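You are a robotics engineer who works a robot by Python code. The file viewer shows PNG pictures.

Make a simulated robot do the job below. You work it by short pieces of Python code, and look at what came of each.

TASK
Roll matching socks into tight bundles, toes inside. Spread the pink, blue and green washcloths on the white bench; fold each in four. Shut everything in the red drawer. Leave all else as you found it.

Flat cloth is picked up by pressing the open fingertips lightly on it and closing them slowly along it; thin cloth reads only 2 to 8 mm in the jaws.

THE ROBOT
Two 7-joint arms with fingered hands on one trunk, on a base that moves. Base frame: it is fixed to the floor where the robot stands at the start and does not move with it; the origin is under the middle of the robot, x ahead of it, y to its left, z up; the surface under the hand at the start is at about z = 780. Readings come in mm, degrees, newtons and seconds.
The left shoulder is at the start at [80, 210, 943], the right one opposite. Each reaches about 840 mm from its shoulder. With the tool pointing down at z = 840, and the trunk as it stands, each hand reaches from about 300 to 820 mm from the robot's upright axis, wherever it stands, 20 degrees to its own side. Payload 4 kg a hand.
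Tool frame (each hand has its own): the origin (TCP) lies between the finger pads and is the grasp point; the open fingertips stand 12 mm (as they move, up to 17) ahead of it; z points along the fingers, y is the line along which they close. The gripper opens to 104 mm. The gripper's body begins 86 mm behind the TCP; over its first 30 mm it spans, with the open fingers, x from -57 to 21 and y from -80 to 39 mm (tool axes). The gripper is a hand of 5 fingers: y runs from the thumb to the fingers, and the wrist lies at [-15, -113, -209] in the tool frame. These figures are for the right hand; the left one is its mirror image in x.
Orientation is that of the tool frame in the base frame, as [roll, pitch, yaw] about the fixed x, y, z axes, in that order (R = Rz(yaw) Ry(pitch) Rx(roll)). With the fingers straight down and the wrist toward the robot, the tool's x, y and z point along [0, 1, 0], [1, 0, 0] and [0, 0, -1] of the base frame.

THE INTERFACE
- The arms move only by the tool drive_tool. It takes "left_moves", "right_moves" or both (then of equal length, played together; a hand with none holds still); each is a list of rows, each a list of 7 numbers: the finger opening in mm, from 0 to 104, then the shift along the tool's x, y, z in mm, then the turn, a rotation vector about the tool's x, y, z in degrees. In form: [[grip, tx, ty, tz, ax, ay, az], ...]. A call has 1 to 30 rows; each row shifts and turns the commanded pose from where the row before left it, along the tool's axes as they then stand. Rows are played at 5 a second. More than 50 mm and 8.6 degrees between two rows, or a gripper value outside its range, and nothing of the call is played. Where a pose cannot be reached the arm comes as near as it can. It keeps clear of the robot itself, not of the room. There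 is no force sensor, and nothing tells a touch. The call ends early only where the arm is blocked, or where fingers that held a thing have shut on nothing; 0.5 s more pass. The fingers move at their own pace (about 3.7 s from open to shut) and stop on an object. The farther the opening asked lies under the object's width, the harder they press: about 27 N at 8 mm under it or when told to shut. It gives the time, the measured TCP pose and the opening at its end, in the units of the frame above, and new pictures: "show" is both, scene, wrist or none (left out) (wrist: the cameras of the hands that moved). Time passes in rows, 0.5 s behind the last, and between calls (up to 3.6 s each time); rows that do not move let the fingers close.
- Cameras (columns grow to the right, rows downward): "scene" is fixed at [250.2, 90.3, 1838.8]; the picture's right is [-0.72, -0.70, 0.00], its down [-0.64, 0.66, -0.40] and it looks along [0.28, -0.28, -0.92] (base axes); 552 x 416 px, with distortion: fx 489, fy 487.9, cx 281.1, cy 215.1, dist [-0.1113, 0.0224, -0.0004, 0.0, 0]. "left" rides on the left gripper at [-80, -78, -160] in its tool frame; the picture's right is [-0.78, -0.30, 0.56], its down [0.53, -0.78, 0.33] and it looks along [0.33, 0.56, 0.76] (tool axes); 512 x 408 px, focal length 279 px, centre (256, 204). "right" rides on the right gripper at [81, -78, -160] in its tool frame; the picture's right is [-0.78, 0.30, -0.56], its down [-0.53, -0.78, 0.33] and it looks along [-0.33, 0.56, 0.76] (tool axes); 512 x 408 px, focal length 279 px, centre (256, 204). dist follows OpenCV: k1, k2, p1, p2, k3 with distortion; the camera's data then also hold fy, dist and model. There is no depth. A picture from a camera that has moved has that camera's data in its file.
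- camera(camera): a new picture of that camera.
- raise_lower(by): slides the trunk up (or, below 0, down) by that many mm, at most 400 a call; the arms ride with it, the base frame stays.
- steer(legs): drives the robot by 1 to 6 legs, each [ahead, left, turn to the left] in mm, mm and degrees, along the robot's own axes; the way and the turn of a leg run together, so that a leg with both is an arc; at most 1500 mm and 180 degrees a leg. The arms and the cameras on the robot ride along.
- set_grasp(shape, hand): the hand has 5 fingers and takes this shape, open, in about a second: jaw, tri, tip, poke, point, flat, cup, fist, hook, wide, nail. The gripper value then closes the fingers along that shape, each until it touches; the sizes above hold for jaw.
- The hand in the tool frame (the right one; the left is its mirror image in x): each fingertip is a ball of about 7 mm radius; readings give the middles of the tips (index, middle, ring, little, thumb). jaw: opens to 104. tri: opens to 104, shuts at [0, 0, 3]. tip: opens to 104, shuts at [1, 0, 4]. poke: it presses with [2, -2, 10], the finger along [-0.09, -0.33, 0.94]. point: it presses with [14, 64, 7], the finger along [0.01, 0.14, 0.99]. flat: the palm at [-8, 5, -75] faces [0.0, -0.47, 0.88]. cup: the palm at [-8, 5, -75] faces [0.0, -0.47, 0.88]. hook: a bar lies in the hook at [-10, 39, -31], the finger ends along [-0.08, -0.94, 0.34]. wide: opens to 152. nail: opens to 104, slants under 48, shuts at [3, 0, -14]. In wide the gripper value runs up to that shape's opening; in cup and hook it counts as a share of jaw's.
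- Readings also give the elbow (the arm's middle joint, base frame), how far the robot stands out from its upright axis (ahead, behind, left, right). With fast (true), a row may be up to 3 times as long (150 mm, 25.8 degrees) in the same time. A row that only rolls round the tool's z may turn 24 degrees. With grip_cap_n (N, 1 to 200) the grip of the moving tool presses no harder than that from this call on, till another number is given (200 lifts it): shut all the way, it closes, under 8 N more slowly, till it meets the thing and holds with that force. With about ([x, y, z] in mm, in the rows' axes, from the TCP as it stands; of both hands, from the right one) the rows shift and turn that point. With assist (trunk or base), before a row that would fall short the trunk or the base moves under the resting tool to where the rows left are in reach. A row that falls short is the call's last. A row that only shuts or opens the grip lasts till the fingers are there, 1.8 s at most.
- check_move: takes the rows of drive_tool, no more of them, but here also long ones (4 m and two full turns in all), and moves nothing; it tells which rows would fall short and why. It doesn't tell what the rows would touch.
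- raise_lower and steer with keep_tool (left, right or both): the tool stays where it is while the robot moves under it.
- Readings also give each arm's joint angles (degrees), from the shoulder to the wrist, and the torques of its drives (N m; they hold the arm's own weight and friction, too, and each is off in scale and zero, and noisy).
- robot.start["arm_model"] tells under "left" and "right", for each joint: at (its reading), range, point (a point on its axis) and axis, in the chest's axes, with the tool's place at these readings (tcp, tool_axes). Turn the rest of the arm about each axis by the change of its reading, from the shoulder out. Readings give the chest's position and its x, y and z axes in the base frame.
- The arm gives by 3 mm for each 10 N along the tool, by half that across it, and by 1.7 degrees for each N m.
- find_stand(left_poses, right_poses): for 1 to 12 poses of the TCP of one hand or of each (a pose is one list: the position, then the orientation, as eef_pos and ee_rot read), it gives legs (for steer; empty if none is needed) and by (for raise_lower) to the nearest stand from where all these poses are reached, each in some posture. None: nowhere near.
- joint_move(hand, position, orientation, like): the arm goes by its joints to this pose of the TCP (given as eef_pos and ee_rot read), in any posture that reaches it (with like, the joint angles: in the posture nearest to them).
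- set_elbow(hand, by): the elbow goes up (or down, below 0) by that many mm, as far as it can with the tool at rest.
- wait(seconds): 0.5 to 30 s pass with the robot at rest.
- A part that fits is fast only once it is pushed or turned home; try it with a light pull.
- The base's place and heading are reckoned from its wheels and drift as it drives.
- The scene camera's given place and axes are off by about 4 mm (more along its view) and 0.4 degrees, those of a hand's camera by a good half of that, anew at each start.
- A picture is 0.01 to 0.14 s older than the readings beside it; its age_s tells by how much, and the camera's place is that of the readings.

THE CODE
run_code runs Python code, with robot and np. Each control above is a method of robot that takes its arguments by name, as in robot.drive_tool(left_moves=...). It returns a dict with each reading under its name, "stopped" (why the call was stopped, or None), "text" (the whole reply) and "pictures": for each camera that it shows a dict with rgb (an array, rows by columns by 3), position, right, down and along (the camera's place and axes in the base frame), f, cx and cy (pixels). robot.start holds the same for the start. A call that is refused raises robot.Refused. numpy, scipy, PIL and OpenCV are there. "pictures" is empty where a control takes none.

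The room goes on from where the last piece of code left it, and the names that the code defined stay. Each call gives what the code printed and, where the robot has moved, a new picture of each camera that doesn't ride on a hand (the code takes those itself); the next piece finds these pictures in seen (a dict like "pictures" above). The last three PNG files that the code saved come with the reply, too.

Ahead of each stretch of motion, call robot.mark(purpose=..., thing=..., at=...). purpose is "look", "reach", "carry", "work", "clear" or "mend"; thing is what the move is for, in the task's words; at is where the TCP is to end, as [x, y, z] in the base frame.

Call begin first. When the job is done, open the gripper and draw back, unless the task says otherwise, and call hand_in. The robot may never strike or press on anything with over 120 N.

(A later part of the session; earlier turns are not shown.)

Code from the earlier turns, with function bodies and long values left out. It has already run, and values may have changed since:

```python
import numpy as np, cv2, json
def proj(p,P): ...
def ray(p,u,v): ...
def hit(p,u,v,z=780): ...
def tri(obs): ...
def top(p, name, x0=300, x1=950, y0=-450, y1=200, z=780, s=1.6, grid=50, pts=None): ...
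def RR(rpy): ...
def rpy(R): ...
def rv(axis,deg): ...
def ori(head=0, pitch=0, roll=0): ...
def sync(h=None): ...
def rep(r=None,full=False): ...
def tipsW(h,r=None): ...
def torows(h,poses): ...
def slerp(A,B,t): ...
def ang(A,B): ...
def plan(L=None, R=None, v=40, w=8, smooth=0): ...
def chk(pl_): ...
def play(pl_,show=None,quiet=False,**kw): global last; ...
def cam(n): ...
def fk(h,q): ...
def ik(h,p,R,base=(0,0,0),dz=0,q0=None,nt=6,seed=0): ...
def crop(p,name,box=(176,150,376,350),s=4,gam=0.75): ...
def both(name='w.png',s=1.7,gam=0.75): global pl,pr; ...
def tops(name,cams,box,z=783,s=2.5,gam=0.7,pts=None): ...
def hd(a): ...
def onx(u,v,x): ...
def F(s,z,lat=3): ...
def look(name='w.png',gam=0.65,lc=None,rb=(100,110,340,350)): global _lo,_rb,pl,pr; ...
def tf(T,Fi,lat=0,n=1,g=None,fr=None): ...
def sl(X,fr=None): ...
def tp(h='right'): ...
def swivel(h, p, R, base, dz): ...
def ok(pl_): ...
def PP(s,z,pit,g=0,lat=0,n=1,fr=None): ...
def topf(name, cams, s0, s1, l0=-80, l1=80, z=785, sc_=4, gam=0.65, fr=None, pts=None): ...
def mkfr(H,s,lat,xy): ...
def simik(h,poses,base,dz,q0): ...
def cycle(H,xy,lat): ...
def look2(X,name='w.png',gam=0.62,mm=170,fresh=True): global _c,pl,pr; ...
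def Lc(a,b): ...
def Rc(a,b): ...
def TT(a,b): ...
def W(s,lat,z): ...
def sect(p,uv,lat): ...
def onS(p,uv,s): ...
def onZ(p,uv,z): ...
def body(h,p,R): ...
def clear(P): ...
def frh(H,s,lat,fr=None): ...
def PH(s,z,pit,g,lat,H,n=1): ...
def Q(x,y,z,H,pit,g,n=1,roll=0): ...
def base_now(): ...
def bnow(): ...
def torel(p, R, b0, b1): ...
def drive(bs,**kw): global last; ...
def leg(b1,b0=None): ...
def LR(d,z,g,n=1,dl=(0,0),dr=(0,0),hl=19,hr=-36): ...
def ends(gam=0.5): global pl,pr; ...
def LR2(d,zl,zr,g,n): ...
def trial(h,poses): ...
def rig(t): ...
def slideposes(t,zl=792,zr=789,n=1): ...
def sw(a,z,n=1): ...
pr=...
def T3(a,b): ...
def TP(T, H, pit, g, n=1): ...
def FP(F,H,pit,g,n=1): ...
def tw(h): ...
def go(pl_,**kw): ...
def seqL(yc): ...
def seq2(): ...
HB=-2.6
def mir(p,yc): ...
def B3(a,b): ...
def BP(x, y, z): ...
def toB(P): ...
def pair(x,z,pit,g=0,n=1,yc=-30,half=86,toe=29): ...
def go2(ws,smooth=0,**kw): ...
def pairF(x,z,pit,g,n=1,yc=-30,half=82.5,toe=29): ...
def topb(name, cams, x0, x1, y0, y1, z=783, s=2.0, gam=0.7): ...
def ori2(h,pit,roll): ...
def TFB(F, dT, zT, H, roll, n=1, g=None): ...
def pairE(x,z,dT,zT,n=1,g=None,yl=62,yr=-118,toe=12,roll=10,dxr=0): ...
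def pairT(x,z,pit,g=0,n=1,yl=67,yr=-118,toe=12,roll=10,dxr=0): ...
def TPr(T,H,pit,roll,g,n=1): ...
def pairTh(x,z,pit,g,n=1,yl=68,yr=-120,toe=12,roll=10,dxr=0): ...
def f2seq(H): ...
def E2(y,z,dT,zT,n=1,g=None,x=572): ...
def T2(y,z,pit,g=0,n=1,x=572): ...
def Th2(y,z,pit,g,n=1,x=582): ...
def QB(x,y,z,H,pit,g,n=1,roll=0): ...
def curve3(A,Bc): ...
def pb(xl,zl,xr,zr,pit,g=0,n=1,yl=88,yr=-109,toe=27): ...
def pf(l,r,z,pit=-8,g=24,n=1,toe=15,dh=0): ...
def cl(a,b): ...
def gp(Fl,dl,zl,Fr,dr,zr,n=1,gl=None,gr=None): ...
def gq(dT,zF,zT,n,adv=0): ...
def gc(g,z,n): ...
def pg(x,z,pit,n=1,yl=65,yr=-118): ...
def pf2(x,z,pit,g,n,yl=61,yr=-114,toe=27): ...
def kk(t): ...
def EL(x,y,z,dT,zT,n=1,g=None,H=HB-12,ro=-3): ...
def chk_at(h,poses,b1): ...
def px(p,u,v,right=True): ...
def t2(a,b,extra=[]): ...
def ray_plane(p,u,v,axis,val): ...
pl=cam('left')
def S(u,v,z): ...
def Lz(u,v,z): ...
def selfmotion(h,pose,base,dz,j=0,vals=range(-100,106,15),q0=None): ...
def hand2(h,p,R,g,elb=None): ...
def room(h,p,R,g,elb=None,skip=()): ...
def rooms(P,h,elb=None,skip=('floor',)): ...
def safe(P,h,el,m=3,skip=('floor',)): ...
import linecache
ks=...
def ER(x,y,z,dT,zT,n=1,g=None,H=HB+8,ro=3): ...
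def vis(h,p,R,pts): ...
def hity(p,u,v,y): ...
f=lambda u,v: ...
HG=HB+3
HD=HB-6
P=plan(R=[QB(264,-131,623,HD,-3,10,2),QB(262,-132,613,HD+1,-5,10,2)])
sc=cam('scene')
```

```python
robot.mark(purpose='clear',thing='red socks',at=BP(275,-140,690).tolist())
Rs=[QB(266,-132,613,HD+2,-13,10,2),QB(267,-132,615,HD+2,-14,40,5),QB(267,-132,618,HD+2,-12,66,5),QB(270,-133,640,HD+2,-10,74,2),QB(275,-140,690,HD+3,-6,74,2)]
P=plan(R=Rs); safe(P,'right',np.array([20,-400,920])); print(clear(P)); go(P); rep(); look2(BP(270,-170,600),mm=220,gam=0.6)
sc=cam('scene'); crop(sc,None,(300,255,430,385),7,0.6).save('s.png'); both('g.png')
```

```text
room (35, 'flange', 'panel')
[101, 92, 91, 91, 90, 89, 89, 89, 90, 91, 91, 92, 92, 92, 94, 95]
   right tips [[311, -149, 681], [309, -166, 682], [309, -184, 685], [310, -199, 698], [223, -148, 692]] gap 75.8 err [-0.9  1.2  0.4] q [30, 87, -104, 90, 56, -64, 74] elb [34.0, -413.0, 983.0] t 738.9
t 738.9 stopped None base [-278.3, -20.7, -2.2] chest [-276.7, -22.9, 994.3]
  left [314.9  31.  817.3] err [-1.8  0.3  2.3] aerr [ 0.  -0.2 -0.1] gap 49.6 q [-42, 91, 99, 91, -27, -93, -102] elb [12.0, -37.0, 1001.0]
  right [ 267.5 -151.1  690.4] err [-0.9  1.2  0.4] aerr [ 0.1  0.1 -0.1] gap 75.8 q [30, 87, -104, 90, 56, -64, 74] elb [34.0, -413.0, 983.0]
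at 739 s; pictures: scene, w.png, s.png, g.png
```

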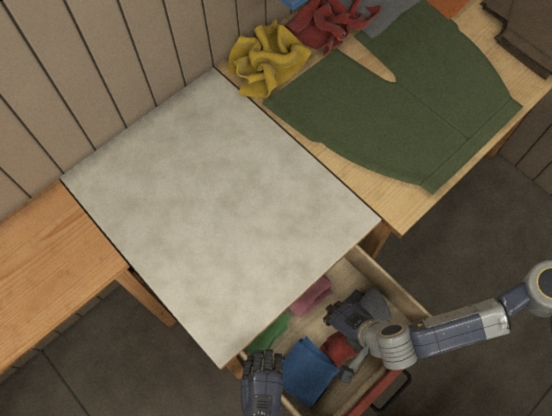

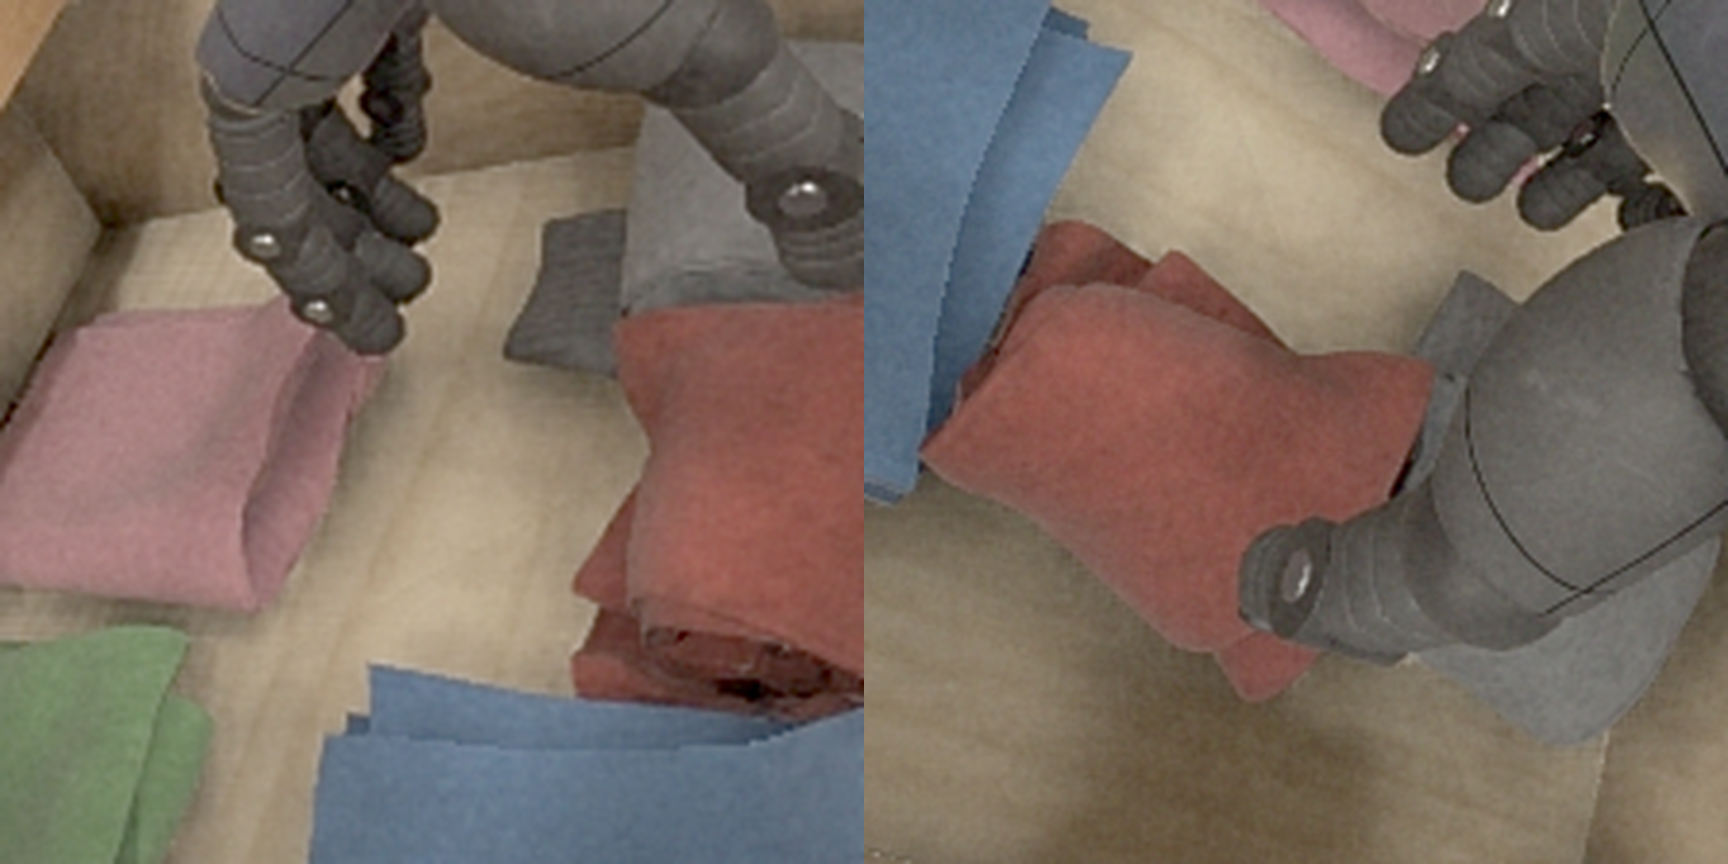

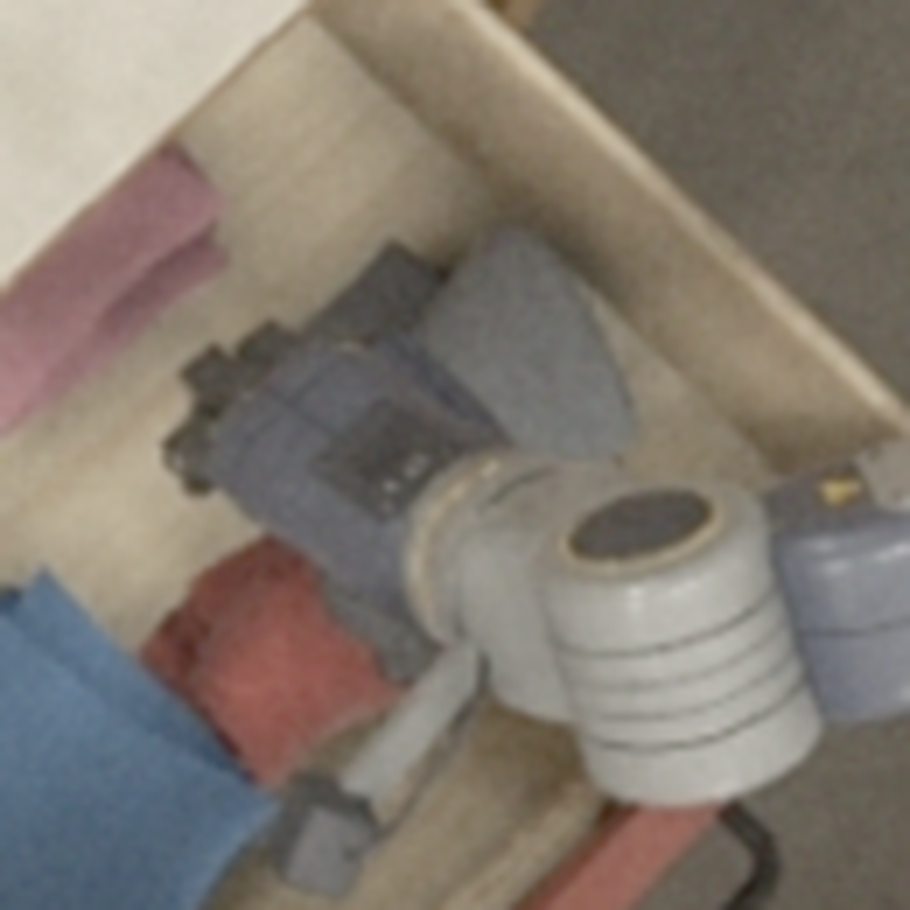

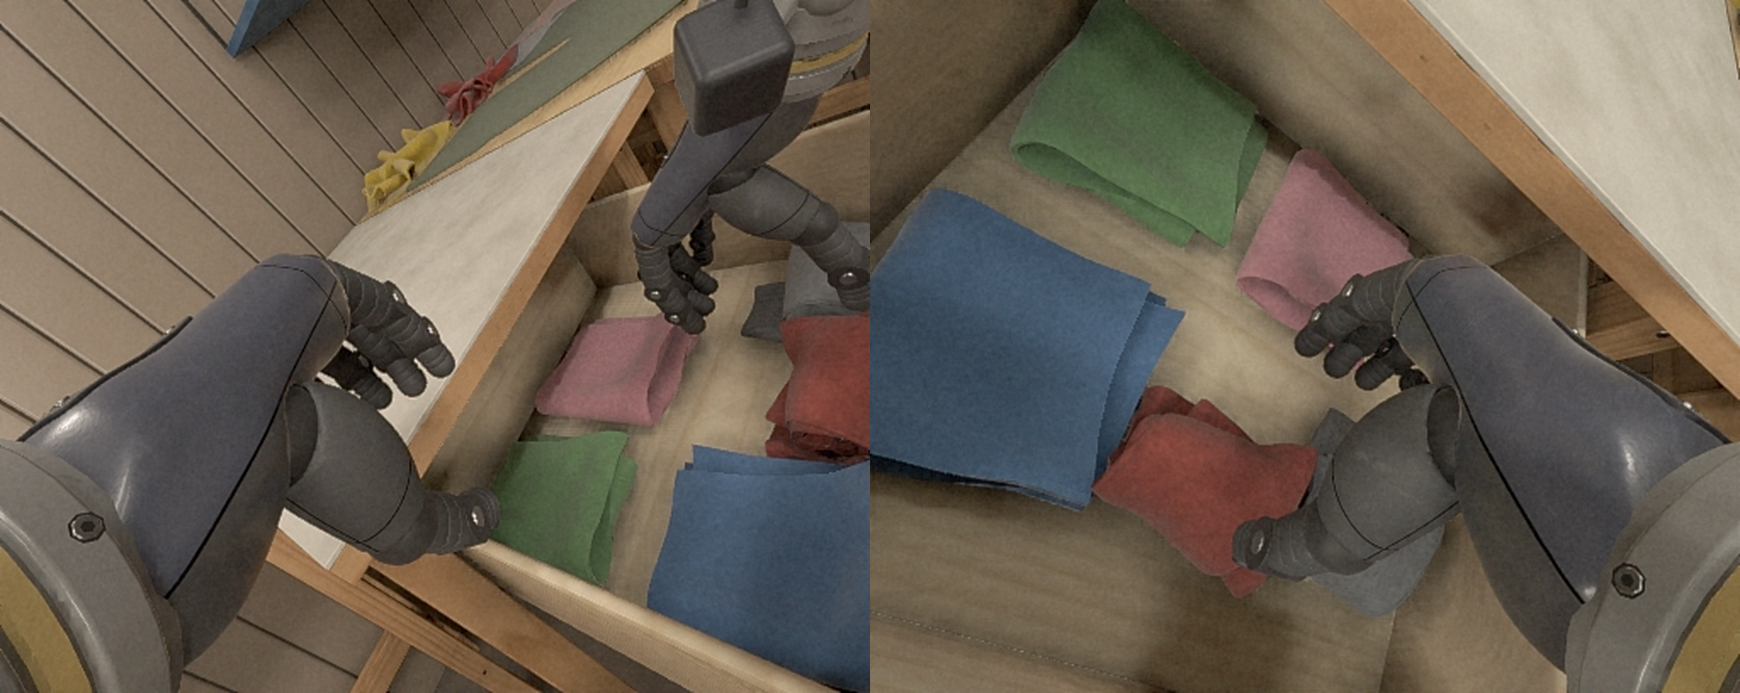

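```python
topb('t.png',[pr,pl,sc],180,400,-330,-60,z=600,s=2.2,gam=0.6)
for a,b in(((505,355),(1465,272)),((575,585),(1175,250)),((573,660),(1060,222)),((618,322),(1432,365)),((630,600),(1060,290))):
    X,e=T3(a,b); print(np.round(toB(X)),e)
```

```text
[ 330. -198.  605.] 0.0
[ 297. -120.  603.] 0.3
[287. -90. 616.] 0.3
[ 292. -182.  633.] 0.8
[269. -92. 640.] 1.4
at 739 s; pictures: t.png
```

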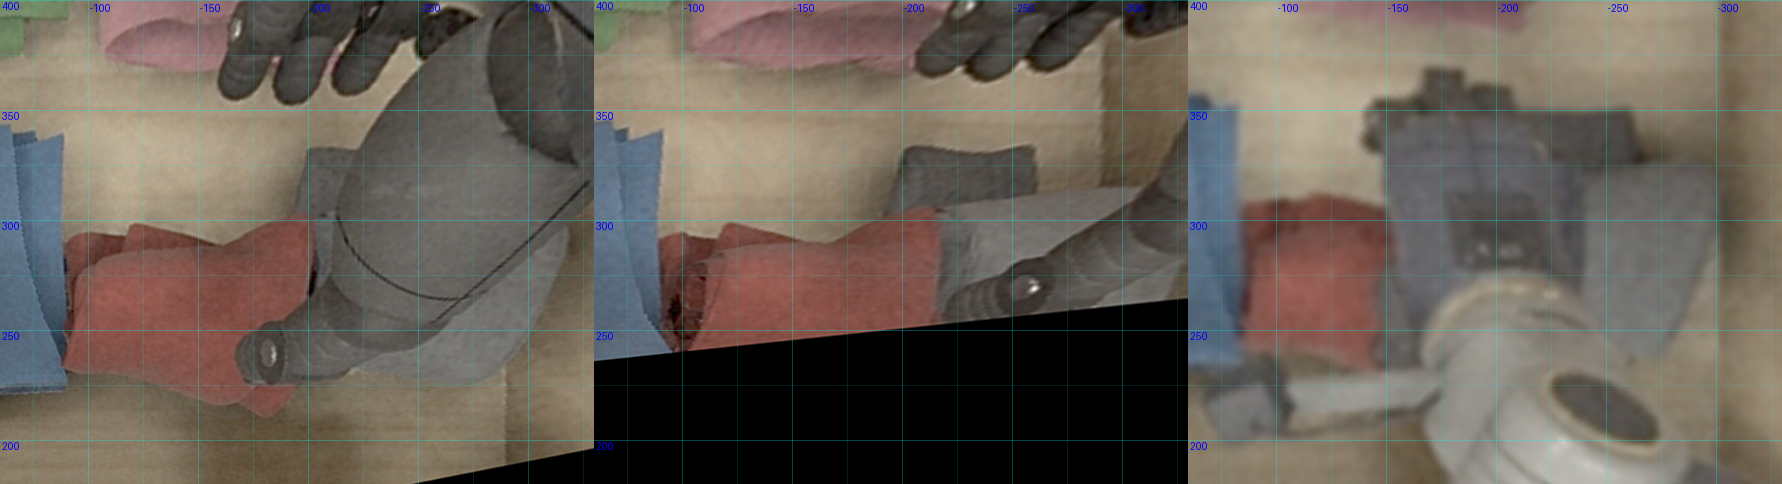

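```python
robot.mark(purpose='mend',thing='grey socks',at=BP(290,-240,641).tolist())
Rs=[FP(BP(290,-200,682),HB,-12,56,3),FP(BP(260,-238,662),HG,-17,42,3),FP(BP(256,-240,634),HG,-17,38,3)]
R2=[FP(BP(286,-240,633),HG,-17,38,3),FP(BP(312,-240,631),HG,-17,38,3)]
P=plan(R=Rs+R2); print(ok(P)); safe(P,'right',np.array([0,-440,940]))
go(plan(R=Rs)); look2(BP(280,-235,605),name='g.png',mm=200,gam=0.6)
go(plan(R=R2)); rep(); look2(BP(290,-225,605),mm=220,gam=0.6)
sc=cam('scene'); crop(sc,None,(300,255,430,385),7,0.6).save('s.png')
```

```text
True
room (16, 'knuck', 'wr')
   right tips [[244, -245, 634], [244, -261, 634], [245, -278, 637], [252, -293, 648], [194, -251, 650]] gap 38.8 err [-0.9  1.   0.2] q [47, 84, -108, 90, 68, -58, 49] elb [-26.0, -473.0, 970.0] t 741.2
   right tips [[300, -247, 631], [300, -263, 632], [301, -280, 635], [308, -295, 646], [250, -253, 647]] gap 38.6 err [-0.8  1.5  0.7] q [39, 83, -105, 75, 73, -58, 40] elb [2.0, -448.0, 963.0] t 742.8
t 742.8 stopped None base [-278.3, -20.7, -2.2] chest [-276.4, -23.1, 994.3]
  left [315.   30.9 817.1] err [-1.7  0.2  2.1] aerr [ 0.  -0.2 -0.1] gap 49.6 q [-42, 91, 99, 91, -27, -93, -102] elb [12.0, -37.0, 1001.0]
  right [ 276.2 -252.6  642.9] err [-0.8  1.5  0.7] aerr [-0.1  0.1 -0.2] gap 38.6 q [39, 83, -105, 75, 73, -58, 40] elb [2.0, -448.0, 963.0]
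at 743 s; pictures: scene, g.png, w.png, s.png
```

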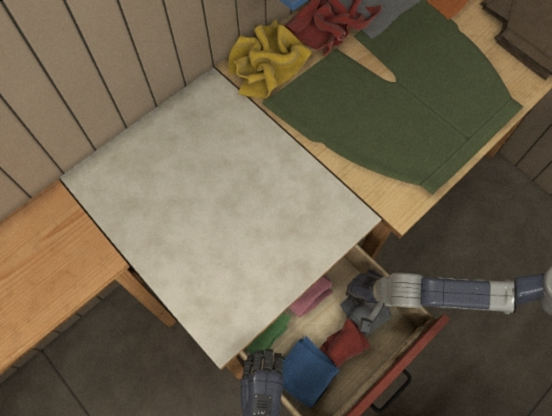

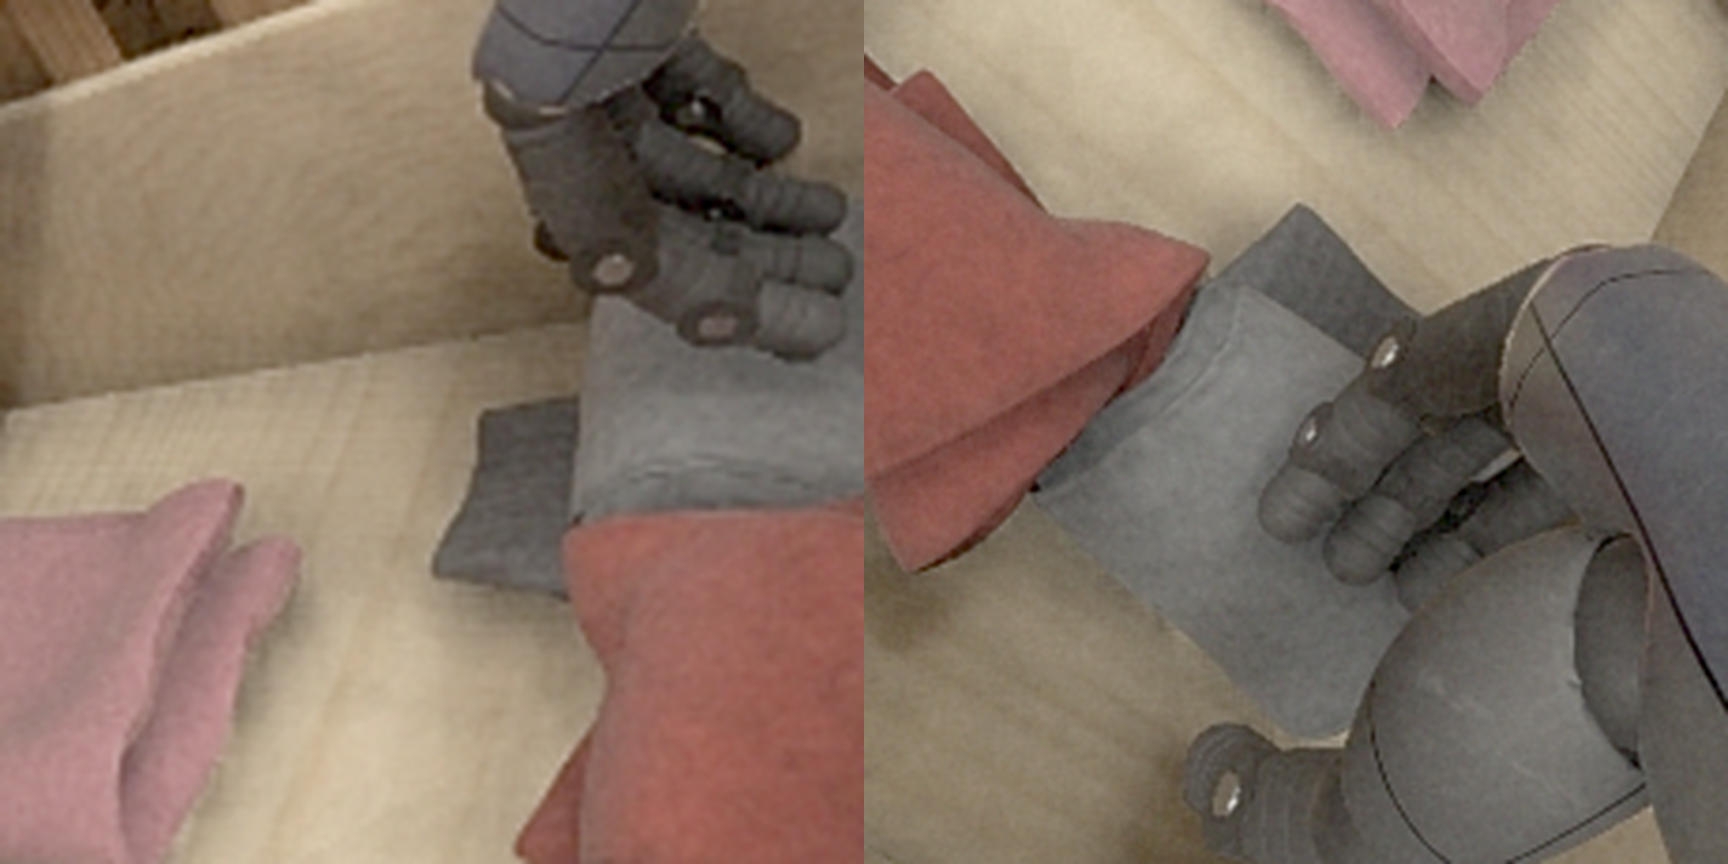

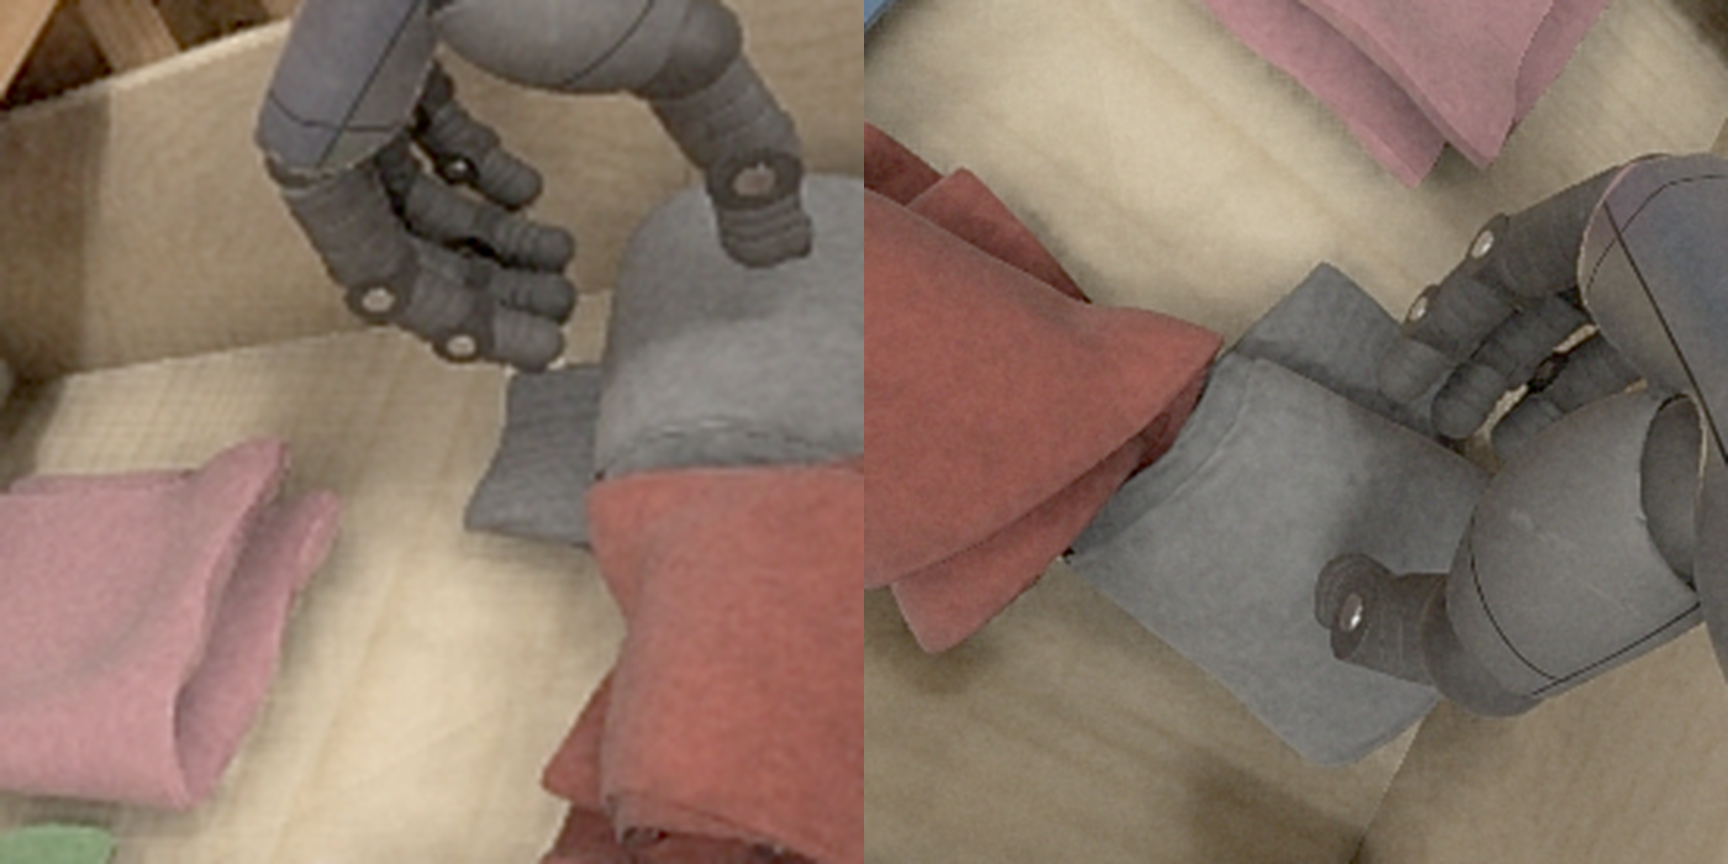

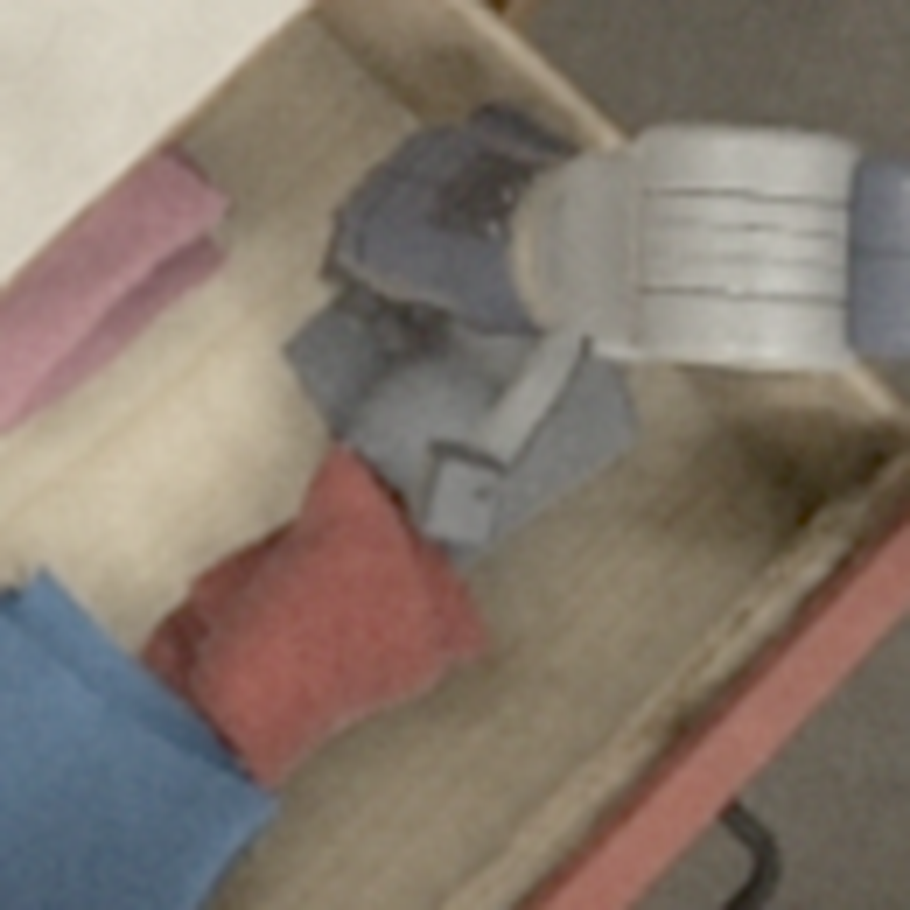

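```python
for a,b in(((610,462),(1250,358)),((740,425),(1215,450)),((465,525),(1322,263)),((590,487),(1222,337))):
    X,e=T3(a,b); print(np.round(toB(X)),e)
for y in(-285,-300): print([np.round(hity(pl,*Lc(*a),y)) for a in((620,270),(660,205),(830,175))])
topb('t.png',[pr,sc],180,400,-330,-60,z=612,s=3,gam=0.6)
print([np.round(toB(t)) for t in tipsW('right')])
```

```text
[ 294. -200.  622.] 1.9
[ 272. -205.  625.] 4.6
[ 335. -207.  595.] 0.6
[ 296. -192.  623.] 0.4
[array([ 308., -285.,  612.]), array([ 294., -285.,  631.]), array([ 260., -285.,  630.])]
[array([ 314., -300.,  599.]), array([ 300., -300.,  620.]), array([ 264., -300.,  619.])]
[array([ 311., -233.,  631.]), array([ 311., -250.,  632.]), array([ 314., -266.,  635.]), array([ 321., -281.,  646.]), array([ 261., -241.,  647.])]
at 743 s; pictures: t.png
```

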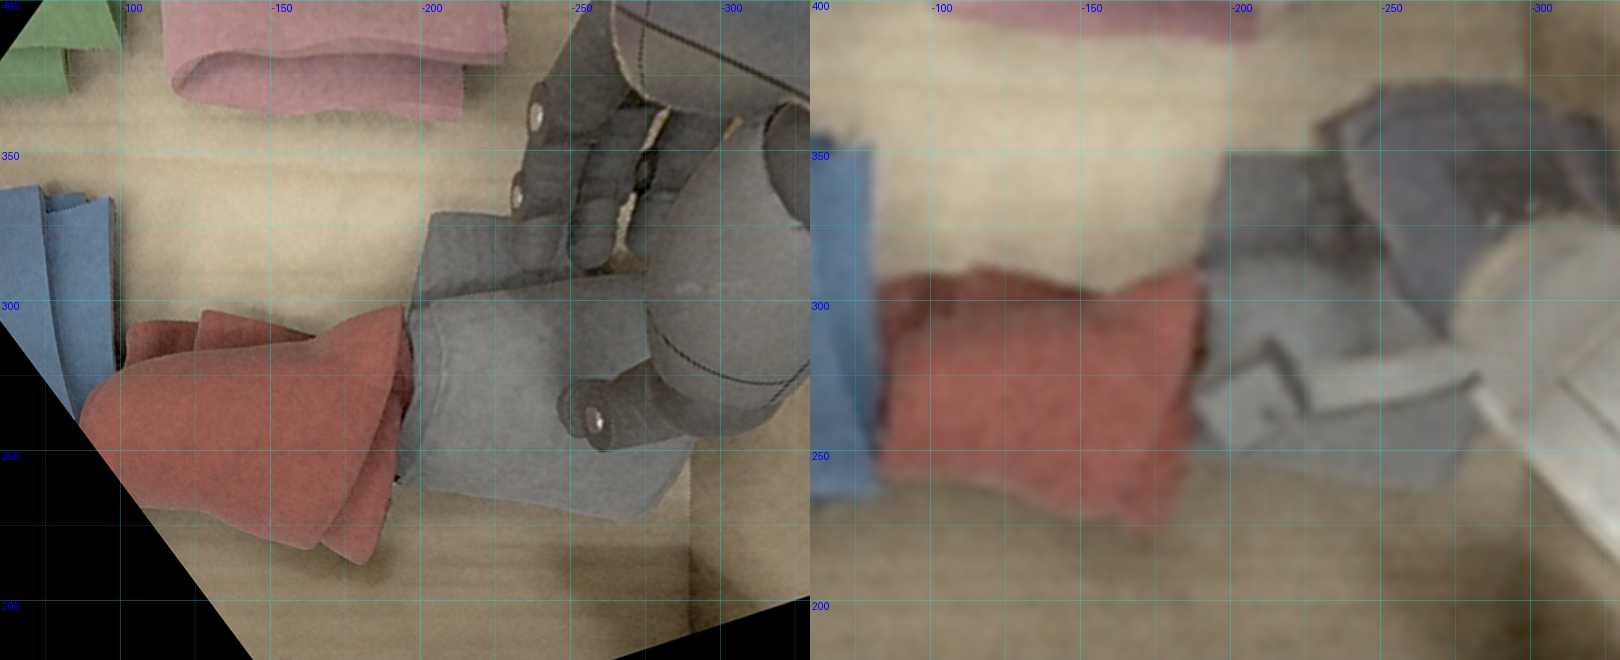

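```python
robot.mark(purpose='mend',thing='grey socks',at=BP(335,-244,628).tolist())
Rs=[TP(BP(253,-244,636),HG-1,-8,48,2),TP(BP(249,-244,621),HG-1,-4,50,2)]
R2=[TP(BP(276,-244,622),HG-1,2,50,3),TP(BP(302,-244,621),HG-1,8,50,3)]
P=plan(R=Rs+R2); safe(P,'right',np.array([0,-440,930]))
go(P); rep(); look2(BP(290,-225,605),mm=220,gam=0.6)
sc=cam('scene'); topb('t.png',[pr,sc],180,400,-330,-60,z=612,s=3,gam=0.6)
```

```text
room (12, 'knuck', 'wr')
   right tips [[353, -252, 629], [353, -269, 629], [353, -286, 633], [353, -301, 646], [289, -257, 621]] gap 49.7 err [-1.   0.6  0.3] q [46, 74, -109, 83, 32, -42, 66] elb [-29.0, -465.0, 920.0] t 745.2
t 745.2 stopped None base [-278.3, -20.7, -2.2] chest [-276.7, -23.2, 993.6]
  left [314.9  30.8 817.2] err [-1.8  0.1  2.2] aerr [ 0.1 -0.3 -0.1] gap 49.6 q [-42, 91, 99, 91, -27, -93, -102] elb [12.0, -37.0, 1001.0]
  right [ 321.4 -257.2  628.6] err [-1.   0.6  0.3] aerr [-0.3  0.   0. ] gap 49.7 q [46, 74, -109, 83, 32, -42, 66] elb [-29.0, -465.0, 920.0]
at 745 s; pictures: scene, w.png, t.png
```

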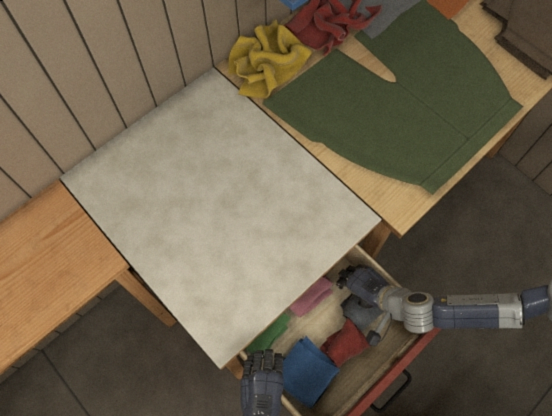

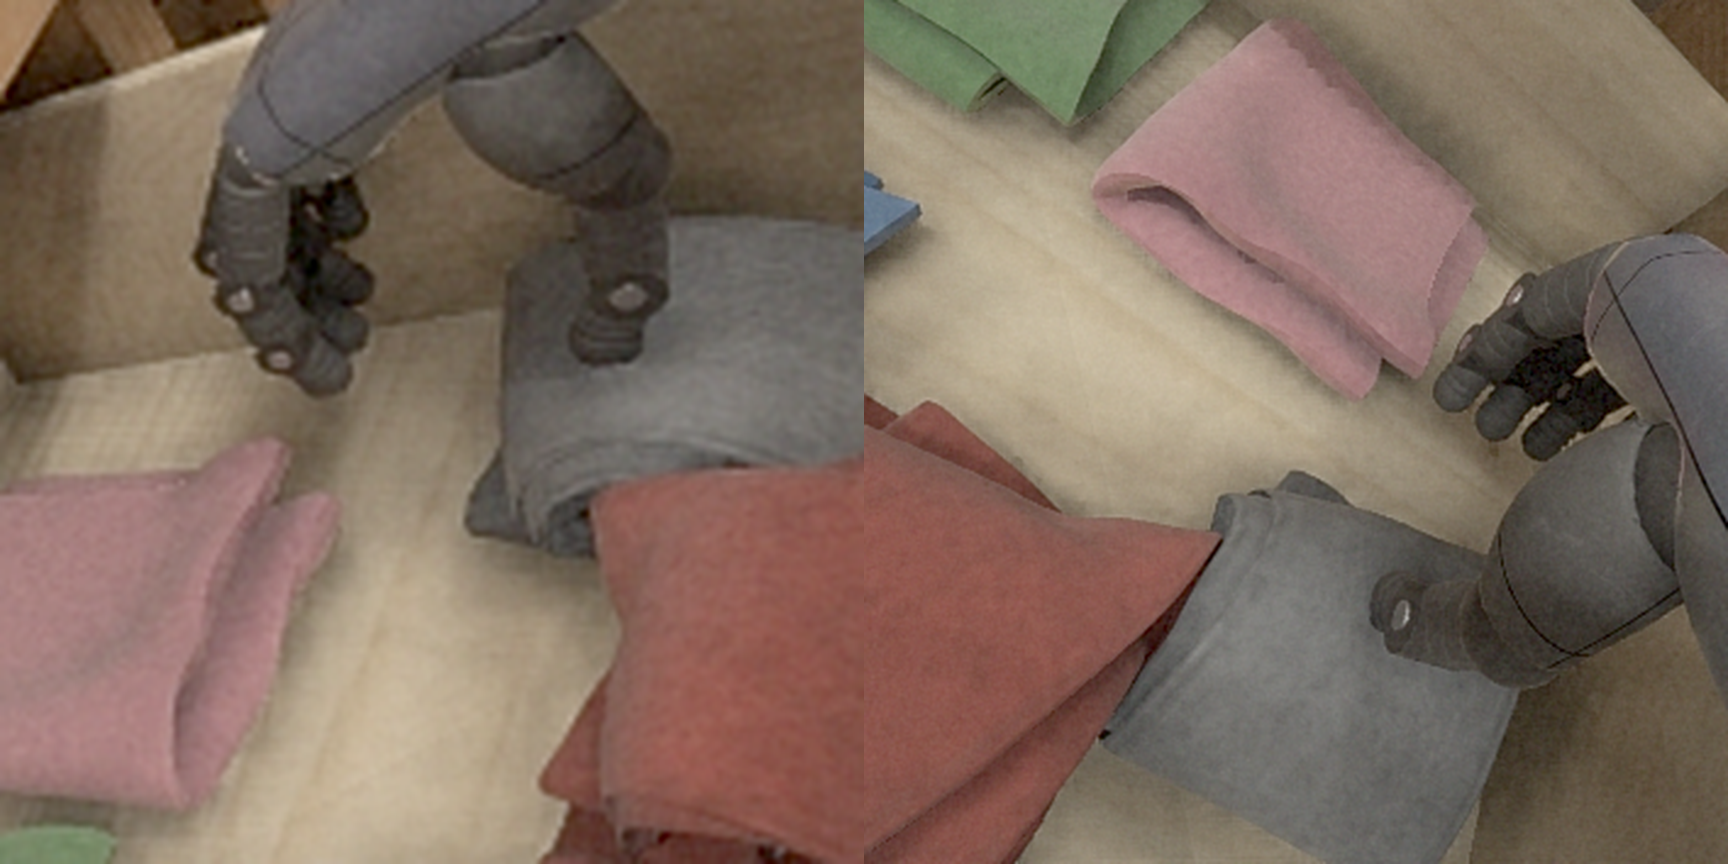

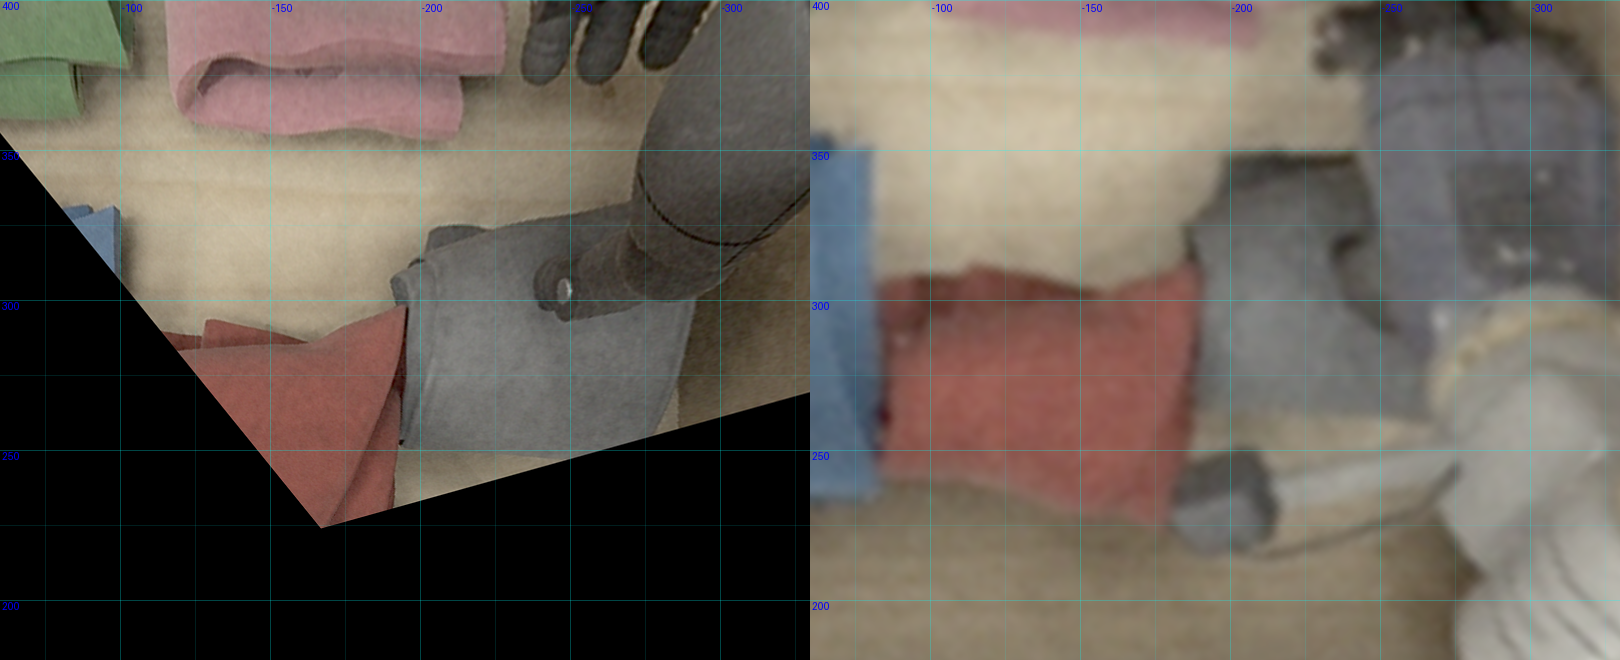

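```python
R2=[TP(BP(322,-244,617),HG-1,12,50,3)]
P=plan(R=R2); safe(P,'right',np.array([0,-440,920])); go(P)
robot.mark(purpose='clear',thing='grey socks',at=BP(290,-215,790).tolist())
R3=[TP(BP(322,-243,640),HG-1,11,50,2),QB(328,-236,685,HG,9,48,2),QB(300,-222,745,HG+3,6,46,2),QB(262,-205,795,HG+8,2,44,2)]
P=plan(R=R3,smooth=1); safe(P,'right',np.array([0,-440,950])); print(clear(P)); go(P); rep(); both('g.png'); look2(BP(280,-200,605),mm=280,gam=0.6)
sc=cam('scene'); topb('t.png',[pr,pl],170,530,-330,60,z=605,s=2.2,gam=0.6)
for k in ks:
    pass
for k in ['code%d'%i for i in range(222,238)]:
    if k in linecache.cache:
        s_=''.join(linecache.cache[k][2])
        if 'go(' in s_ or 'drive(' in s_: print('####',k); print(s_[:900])
```

```text
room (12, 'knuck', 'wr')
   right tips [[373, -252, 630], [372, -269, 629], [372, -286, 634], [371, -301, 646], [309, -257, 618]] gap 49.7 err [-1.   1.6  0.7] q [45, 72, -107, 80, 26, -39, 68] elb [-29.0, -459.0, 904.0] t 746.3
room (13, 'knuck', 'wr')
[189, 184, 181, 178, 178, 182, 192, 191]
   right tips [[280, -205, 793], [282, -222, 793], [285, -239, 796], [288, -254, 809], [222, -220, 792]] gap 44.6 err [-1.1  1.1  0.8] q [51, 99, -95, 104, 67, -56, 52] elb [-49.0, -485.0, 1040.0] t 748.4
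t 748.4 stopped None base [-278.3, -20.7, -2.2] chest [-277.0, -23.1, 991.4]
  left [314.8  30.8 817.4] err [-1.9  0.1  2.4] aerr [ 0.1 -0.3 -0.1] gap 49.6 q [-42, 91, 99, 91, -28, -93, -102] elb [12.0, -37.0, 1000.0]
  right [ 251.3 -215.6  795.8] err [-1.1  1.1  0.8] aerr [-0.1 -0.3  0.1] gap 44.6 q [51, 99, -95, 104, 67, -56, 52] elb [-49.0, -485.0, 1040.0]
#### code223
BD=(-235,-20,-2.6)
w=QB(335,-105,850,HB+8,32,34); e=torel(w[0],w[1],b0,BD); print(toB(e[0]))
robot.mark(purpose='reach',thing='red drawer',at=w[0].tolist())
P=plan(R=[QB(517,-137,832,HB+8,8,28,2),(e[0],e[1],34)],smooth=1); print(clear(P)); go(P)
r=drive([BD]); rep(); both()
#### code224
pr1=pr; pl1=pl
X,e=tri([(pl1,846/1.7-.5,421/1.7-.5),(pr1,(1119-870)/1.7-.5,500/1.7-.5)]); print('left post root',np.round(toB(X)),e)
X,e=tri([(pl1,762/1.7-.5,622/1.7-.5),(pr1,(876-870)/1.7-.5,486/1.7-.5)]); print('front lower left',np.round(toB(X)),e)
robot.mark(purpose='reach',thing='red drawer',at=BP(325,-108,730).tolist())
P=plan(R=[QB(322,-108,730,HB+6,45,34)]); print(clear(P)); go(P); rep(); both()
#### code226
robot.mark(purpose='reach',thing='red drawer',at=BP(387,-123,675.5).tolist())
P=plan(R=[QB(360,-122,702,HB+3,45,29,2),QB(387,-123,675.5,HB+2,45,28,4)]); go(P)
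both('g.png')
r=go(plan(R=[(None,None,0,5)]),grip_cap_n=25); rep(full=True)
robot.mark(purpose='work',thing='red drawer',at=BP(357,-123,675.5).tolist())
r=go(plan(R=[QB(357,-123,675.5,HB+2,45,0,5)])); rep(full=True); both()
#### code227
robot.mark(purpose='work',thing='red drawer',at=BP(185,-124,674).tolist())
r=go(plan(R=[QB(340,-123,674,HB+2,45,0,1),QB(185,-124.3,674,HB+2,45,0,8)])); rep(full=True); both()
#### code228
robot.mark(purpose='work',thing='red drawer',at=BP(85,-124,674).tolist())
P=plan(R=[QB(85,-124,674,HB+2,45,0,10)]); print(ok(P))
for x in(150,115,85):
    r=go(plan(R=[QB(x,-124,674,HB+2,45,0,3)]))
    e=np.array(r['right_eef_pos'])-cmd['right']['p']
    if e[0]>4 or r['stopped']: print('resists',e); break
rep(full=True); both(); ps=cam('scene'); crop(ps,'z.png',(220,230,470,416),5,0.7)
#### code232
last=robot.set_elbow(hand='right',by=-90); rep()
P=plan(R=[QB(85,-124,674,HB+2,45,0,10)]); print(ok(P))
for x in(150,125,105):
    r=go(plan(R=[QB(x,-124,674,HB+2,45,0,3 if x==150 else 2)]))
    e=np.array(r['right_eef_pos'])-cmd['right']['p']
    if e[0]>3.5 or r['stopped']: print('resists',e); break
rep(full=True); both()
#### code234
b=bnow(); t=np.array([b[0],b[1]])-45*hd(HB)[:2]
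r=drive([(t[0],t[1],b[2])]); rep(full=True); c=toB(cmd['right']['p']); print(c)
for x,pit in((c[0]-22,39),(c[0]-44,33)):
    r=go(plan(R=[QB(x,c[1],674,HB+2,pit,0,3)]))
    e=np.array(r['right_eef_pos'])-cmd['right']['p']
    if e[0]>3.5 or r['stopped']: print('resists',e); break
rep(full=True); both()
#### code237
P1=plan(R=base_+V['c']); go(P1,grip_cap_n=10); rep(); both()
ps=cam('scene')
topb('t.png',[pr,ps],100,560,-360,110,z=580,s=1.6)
at 748 s; pictures: scene, g.png, w.png, t.png
```

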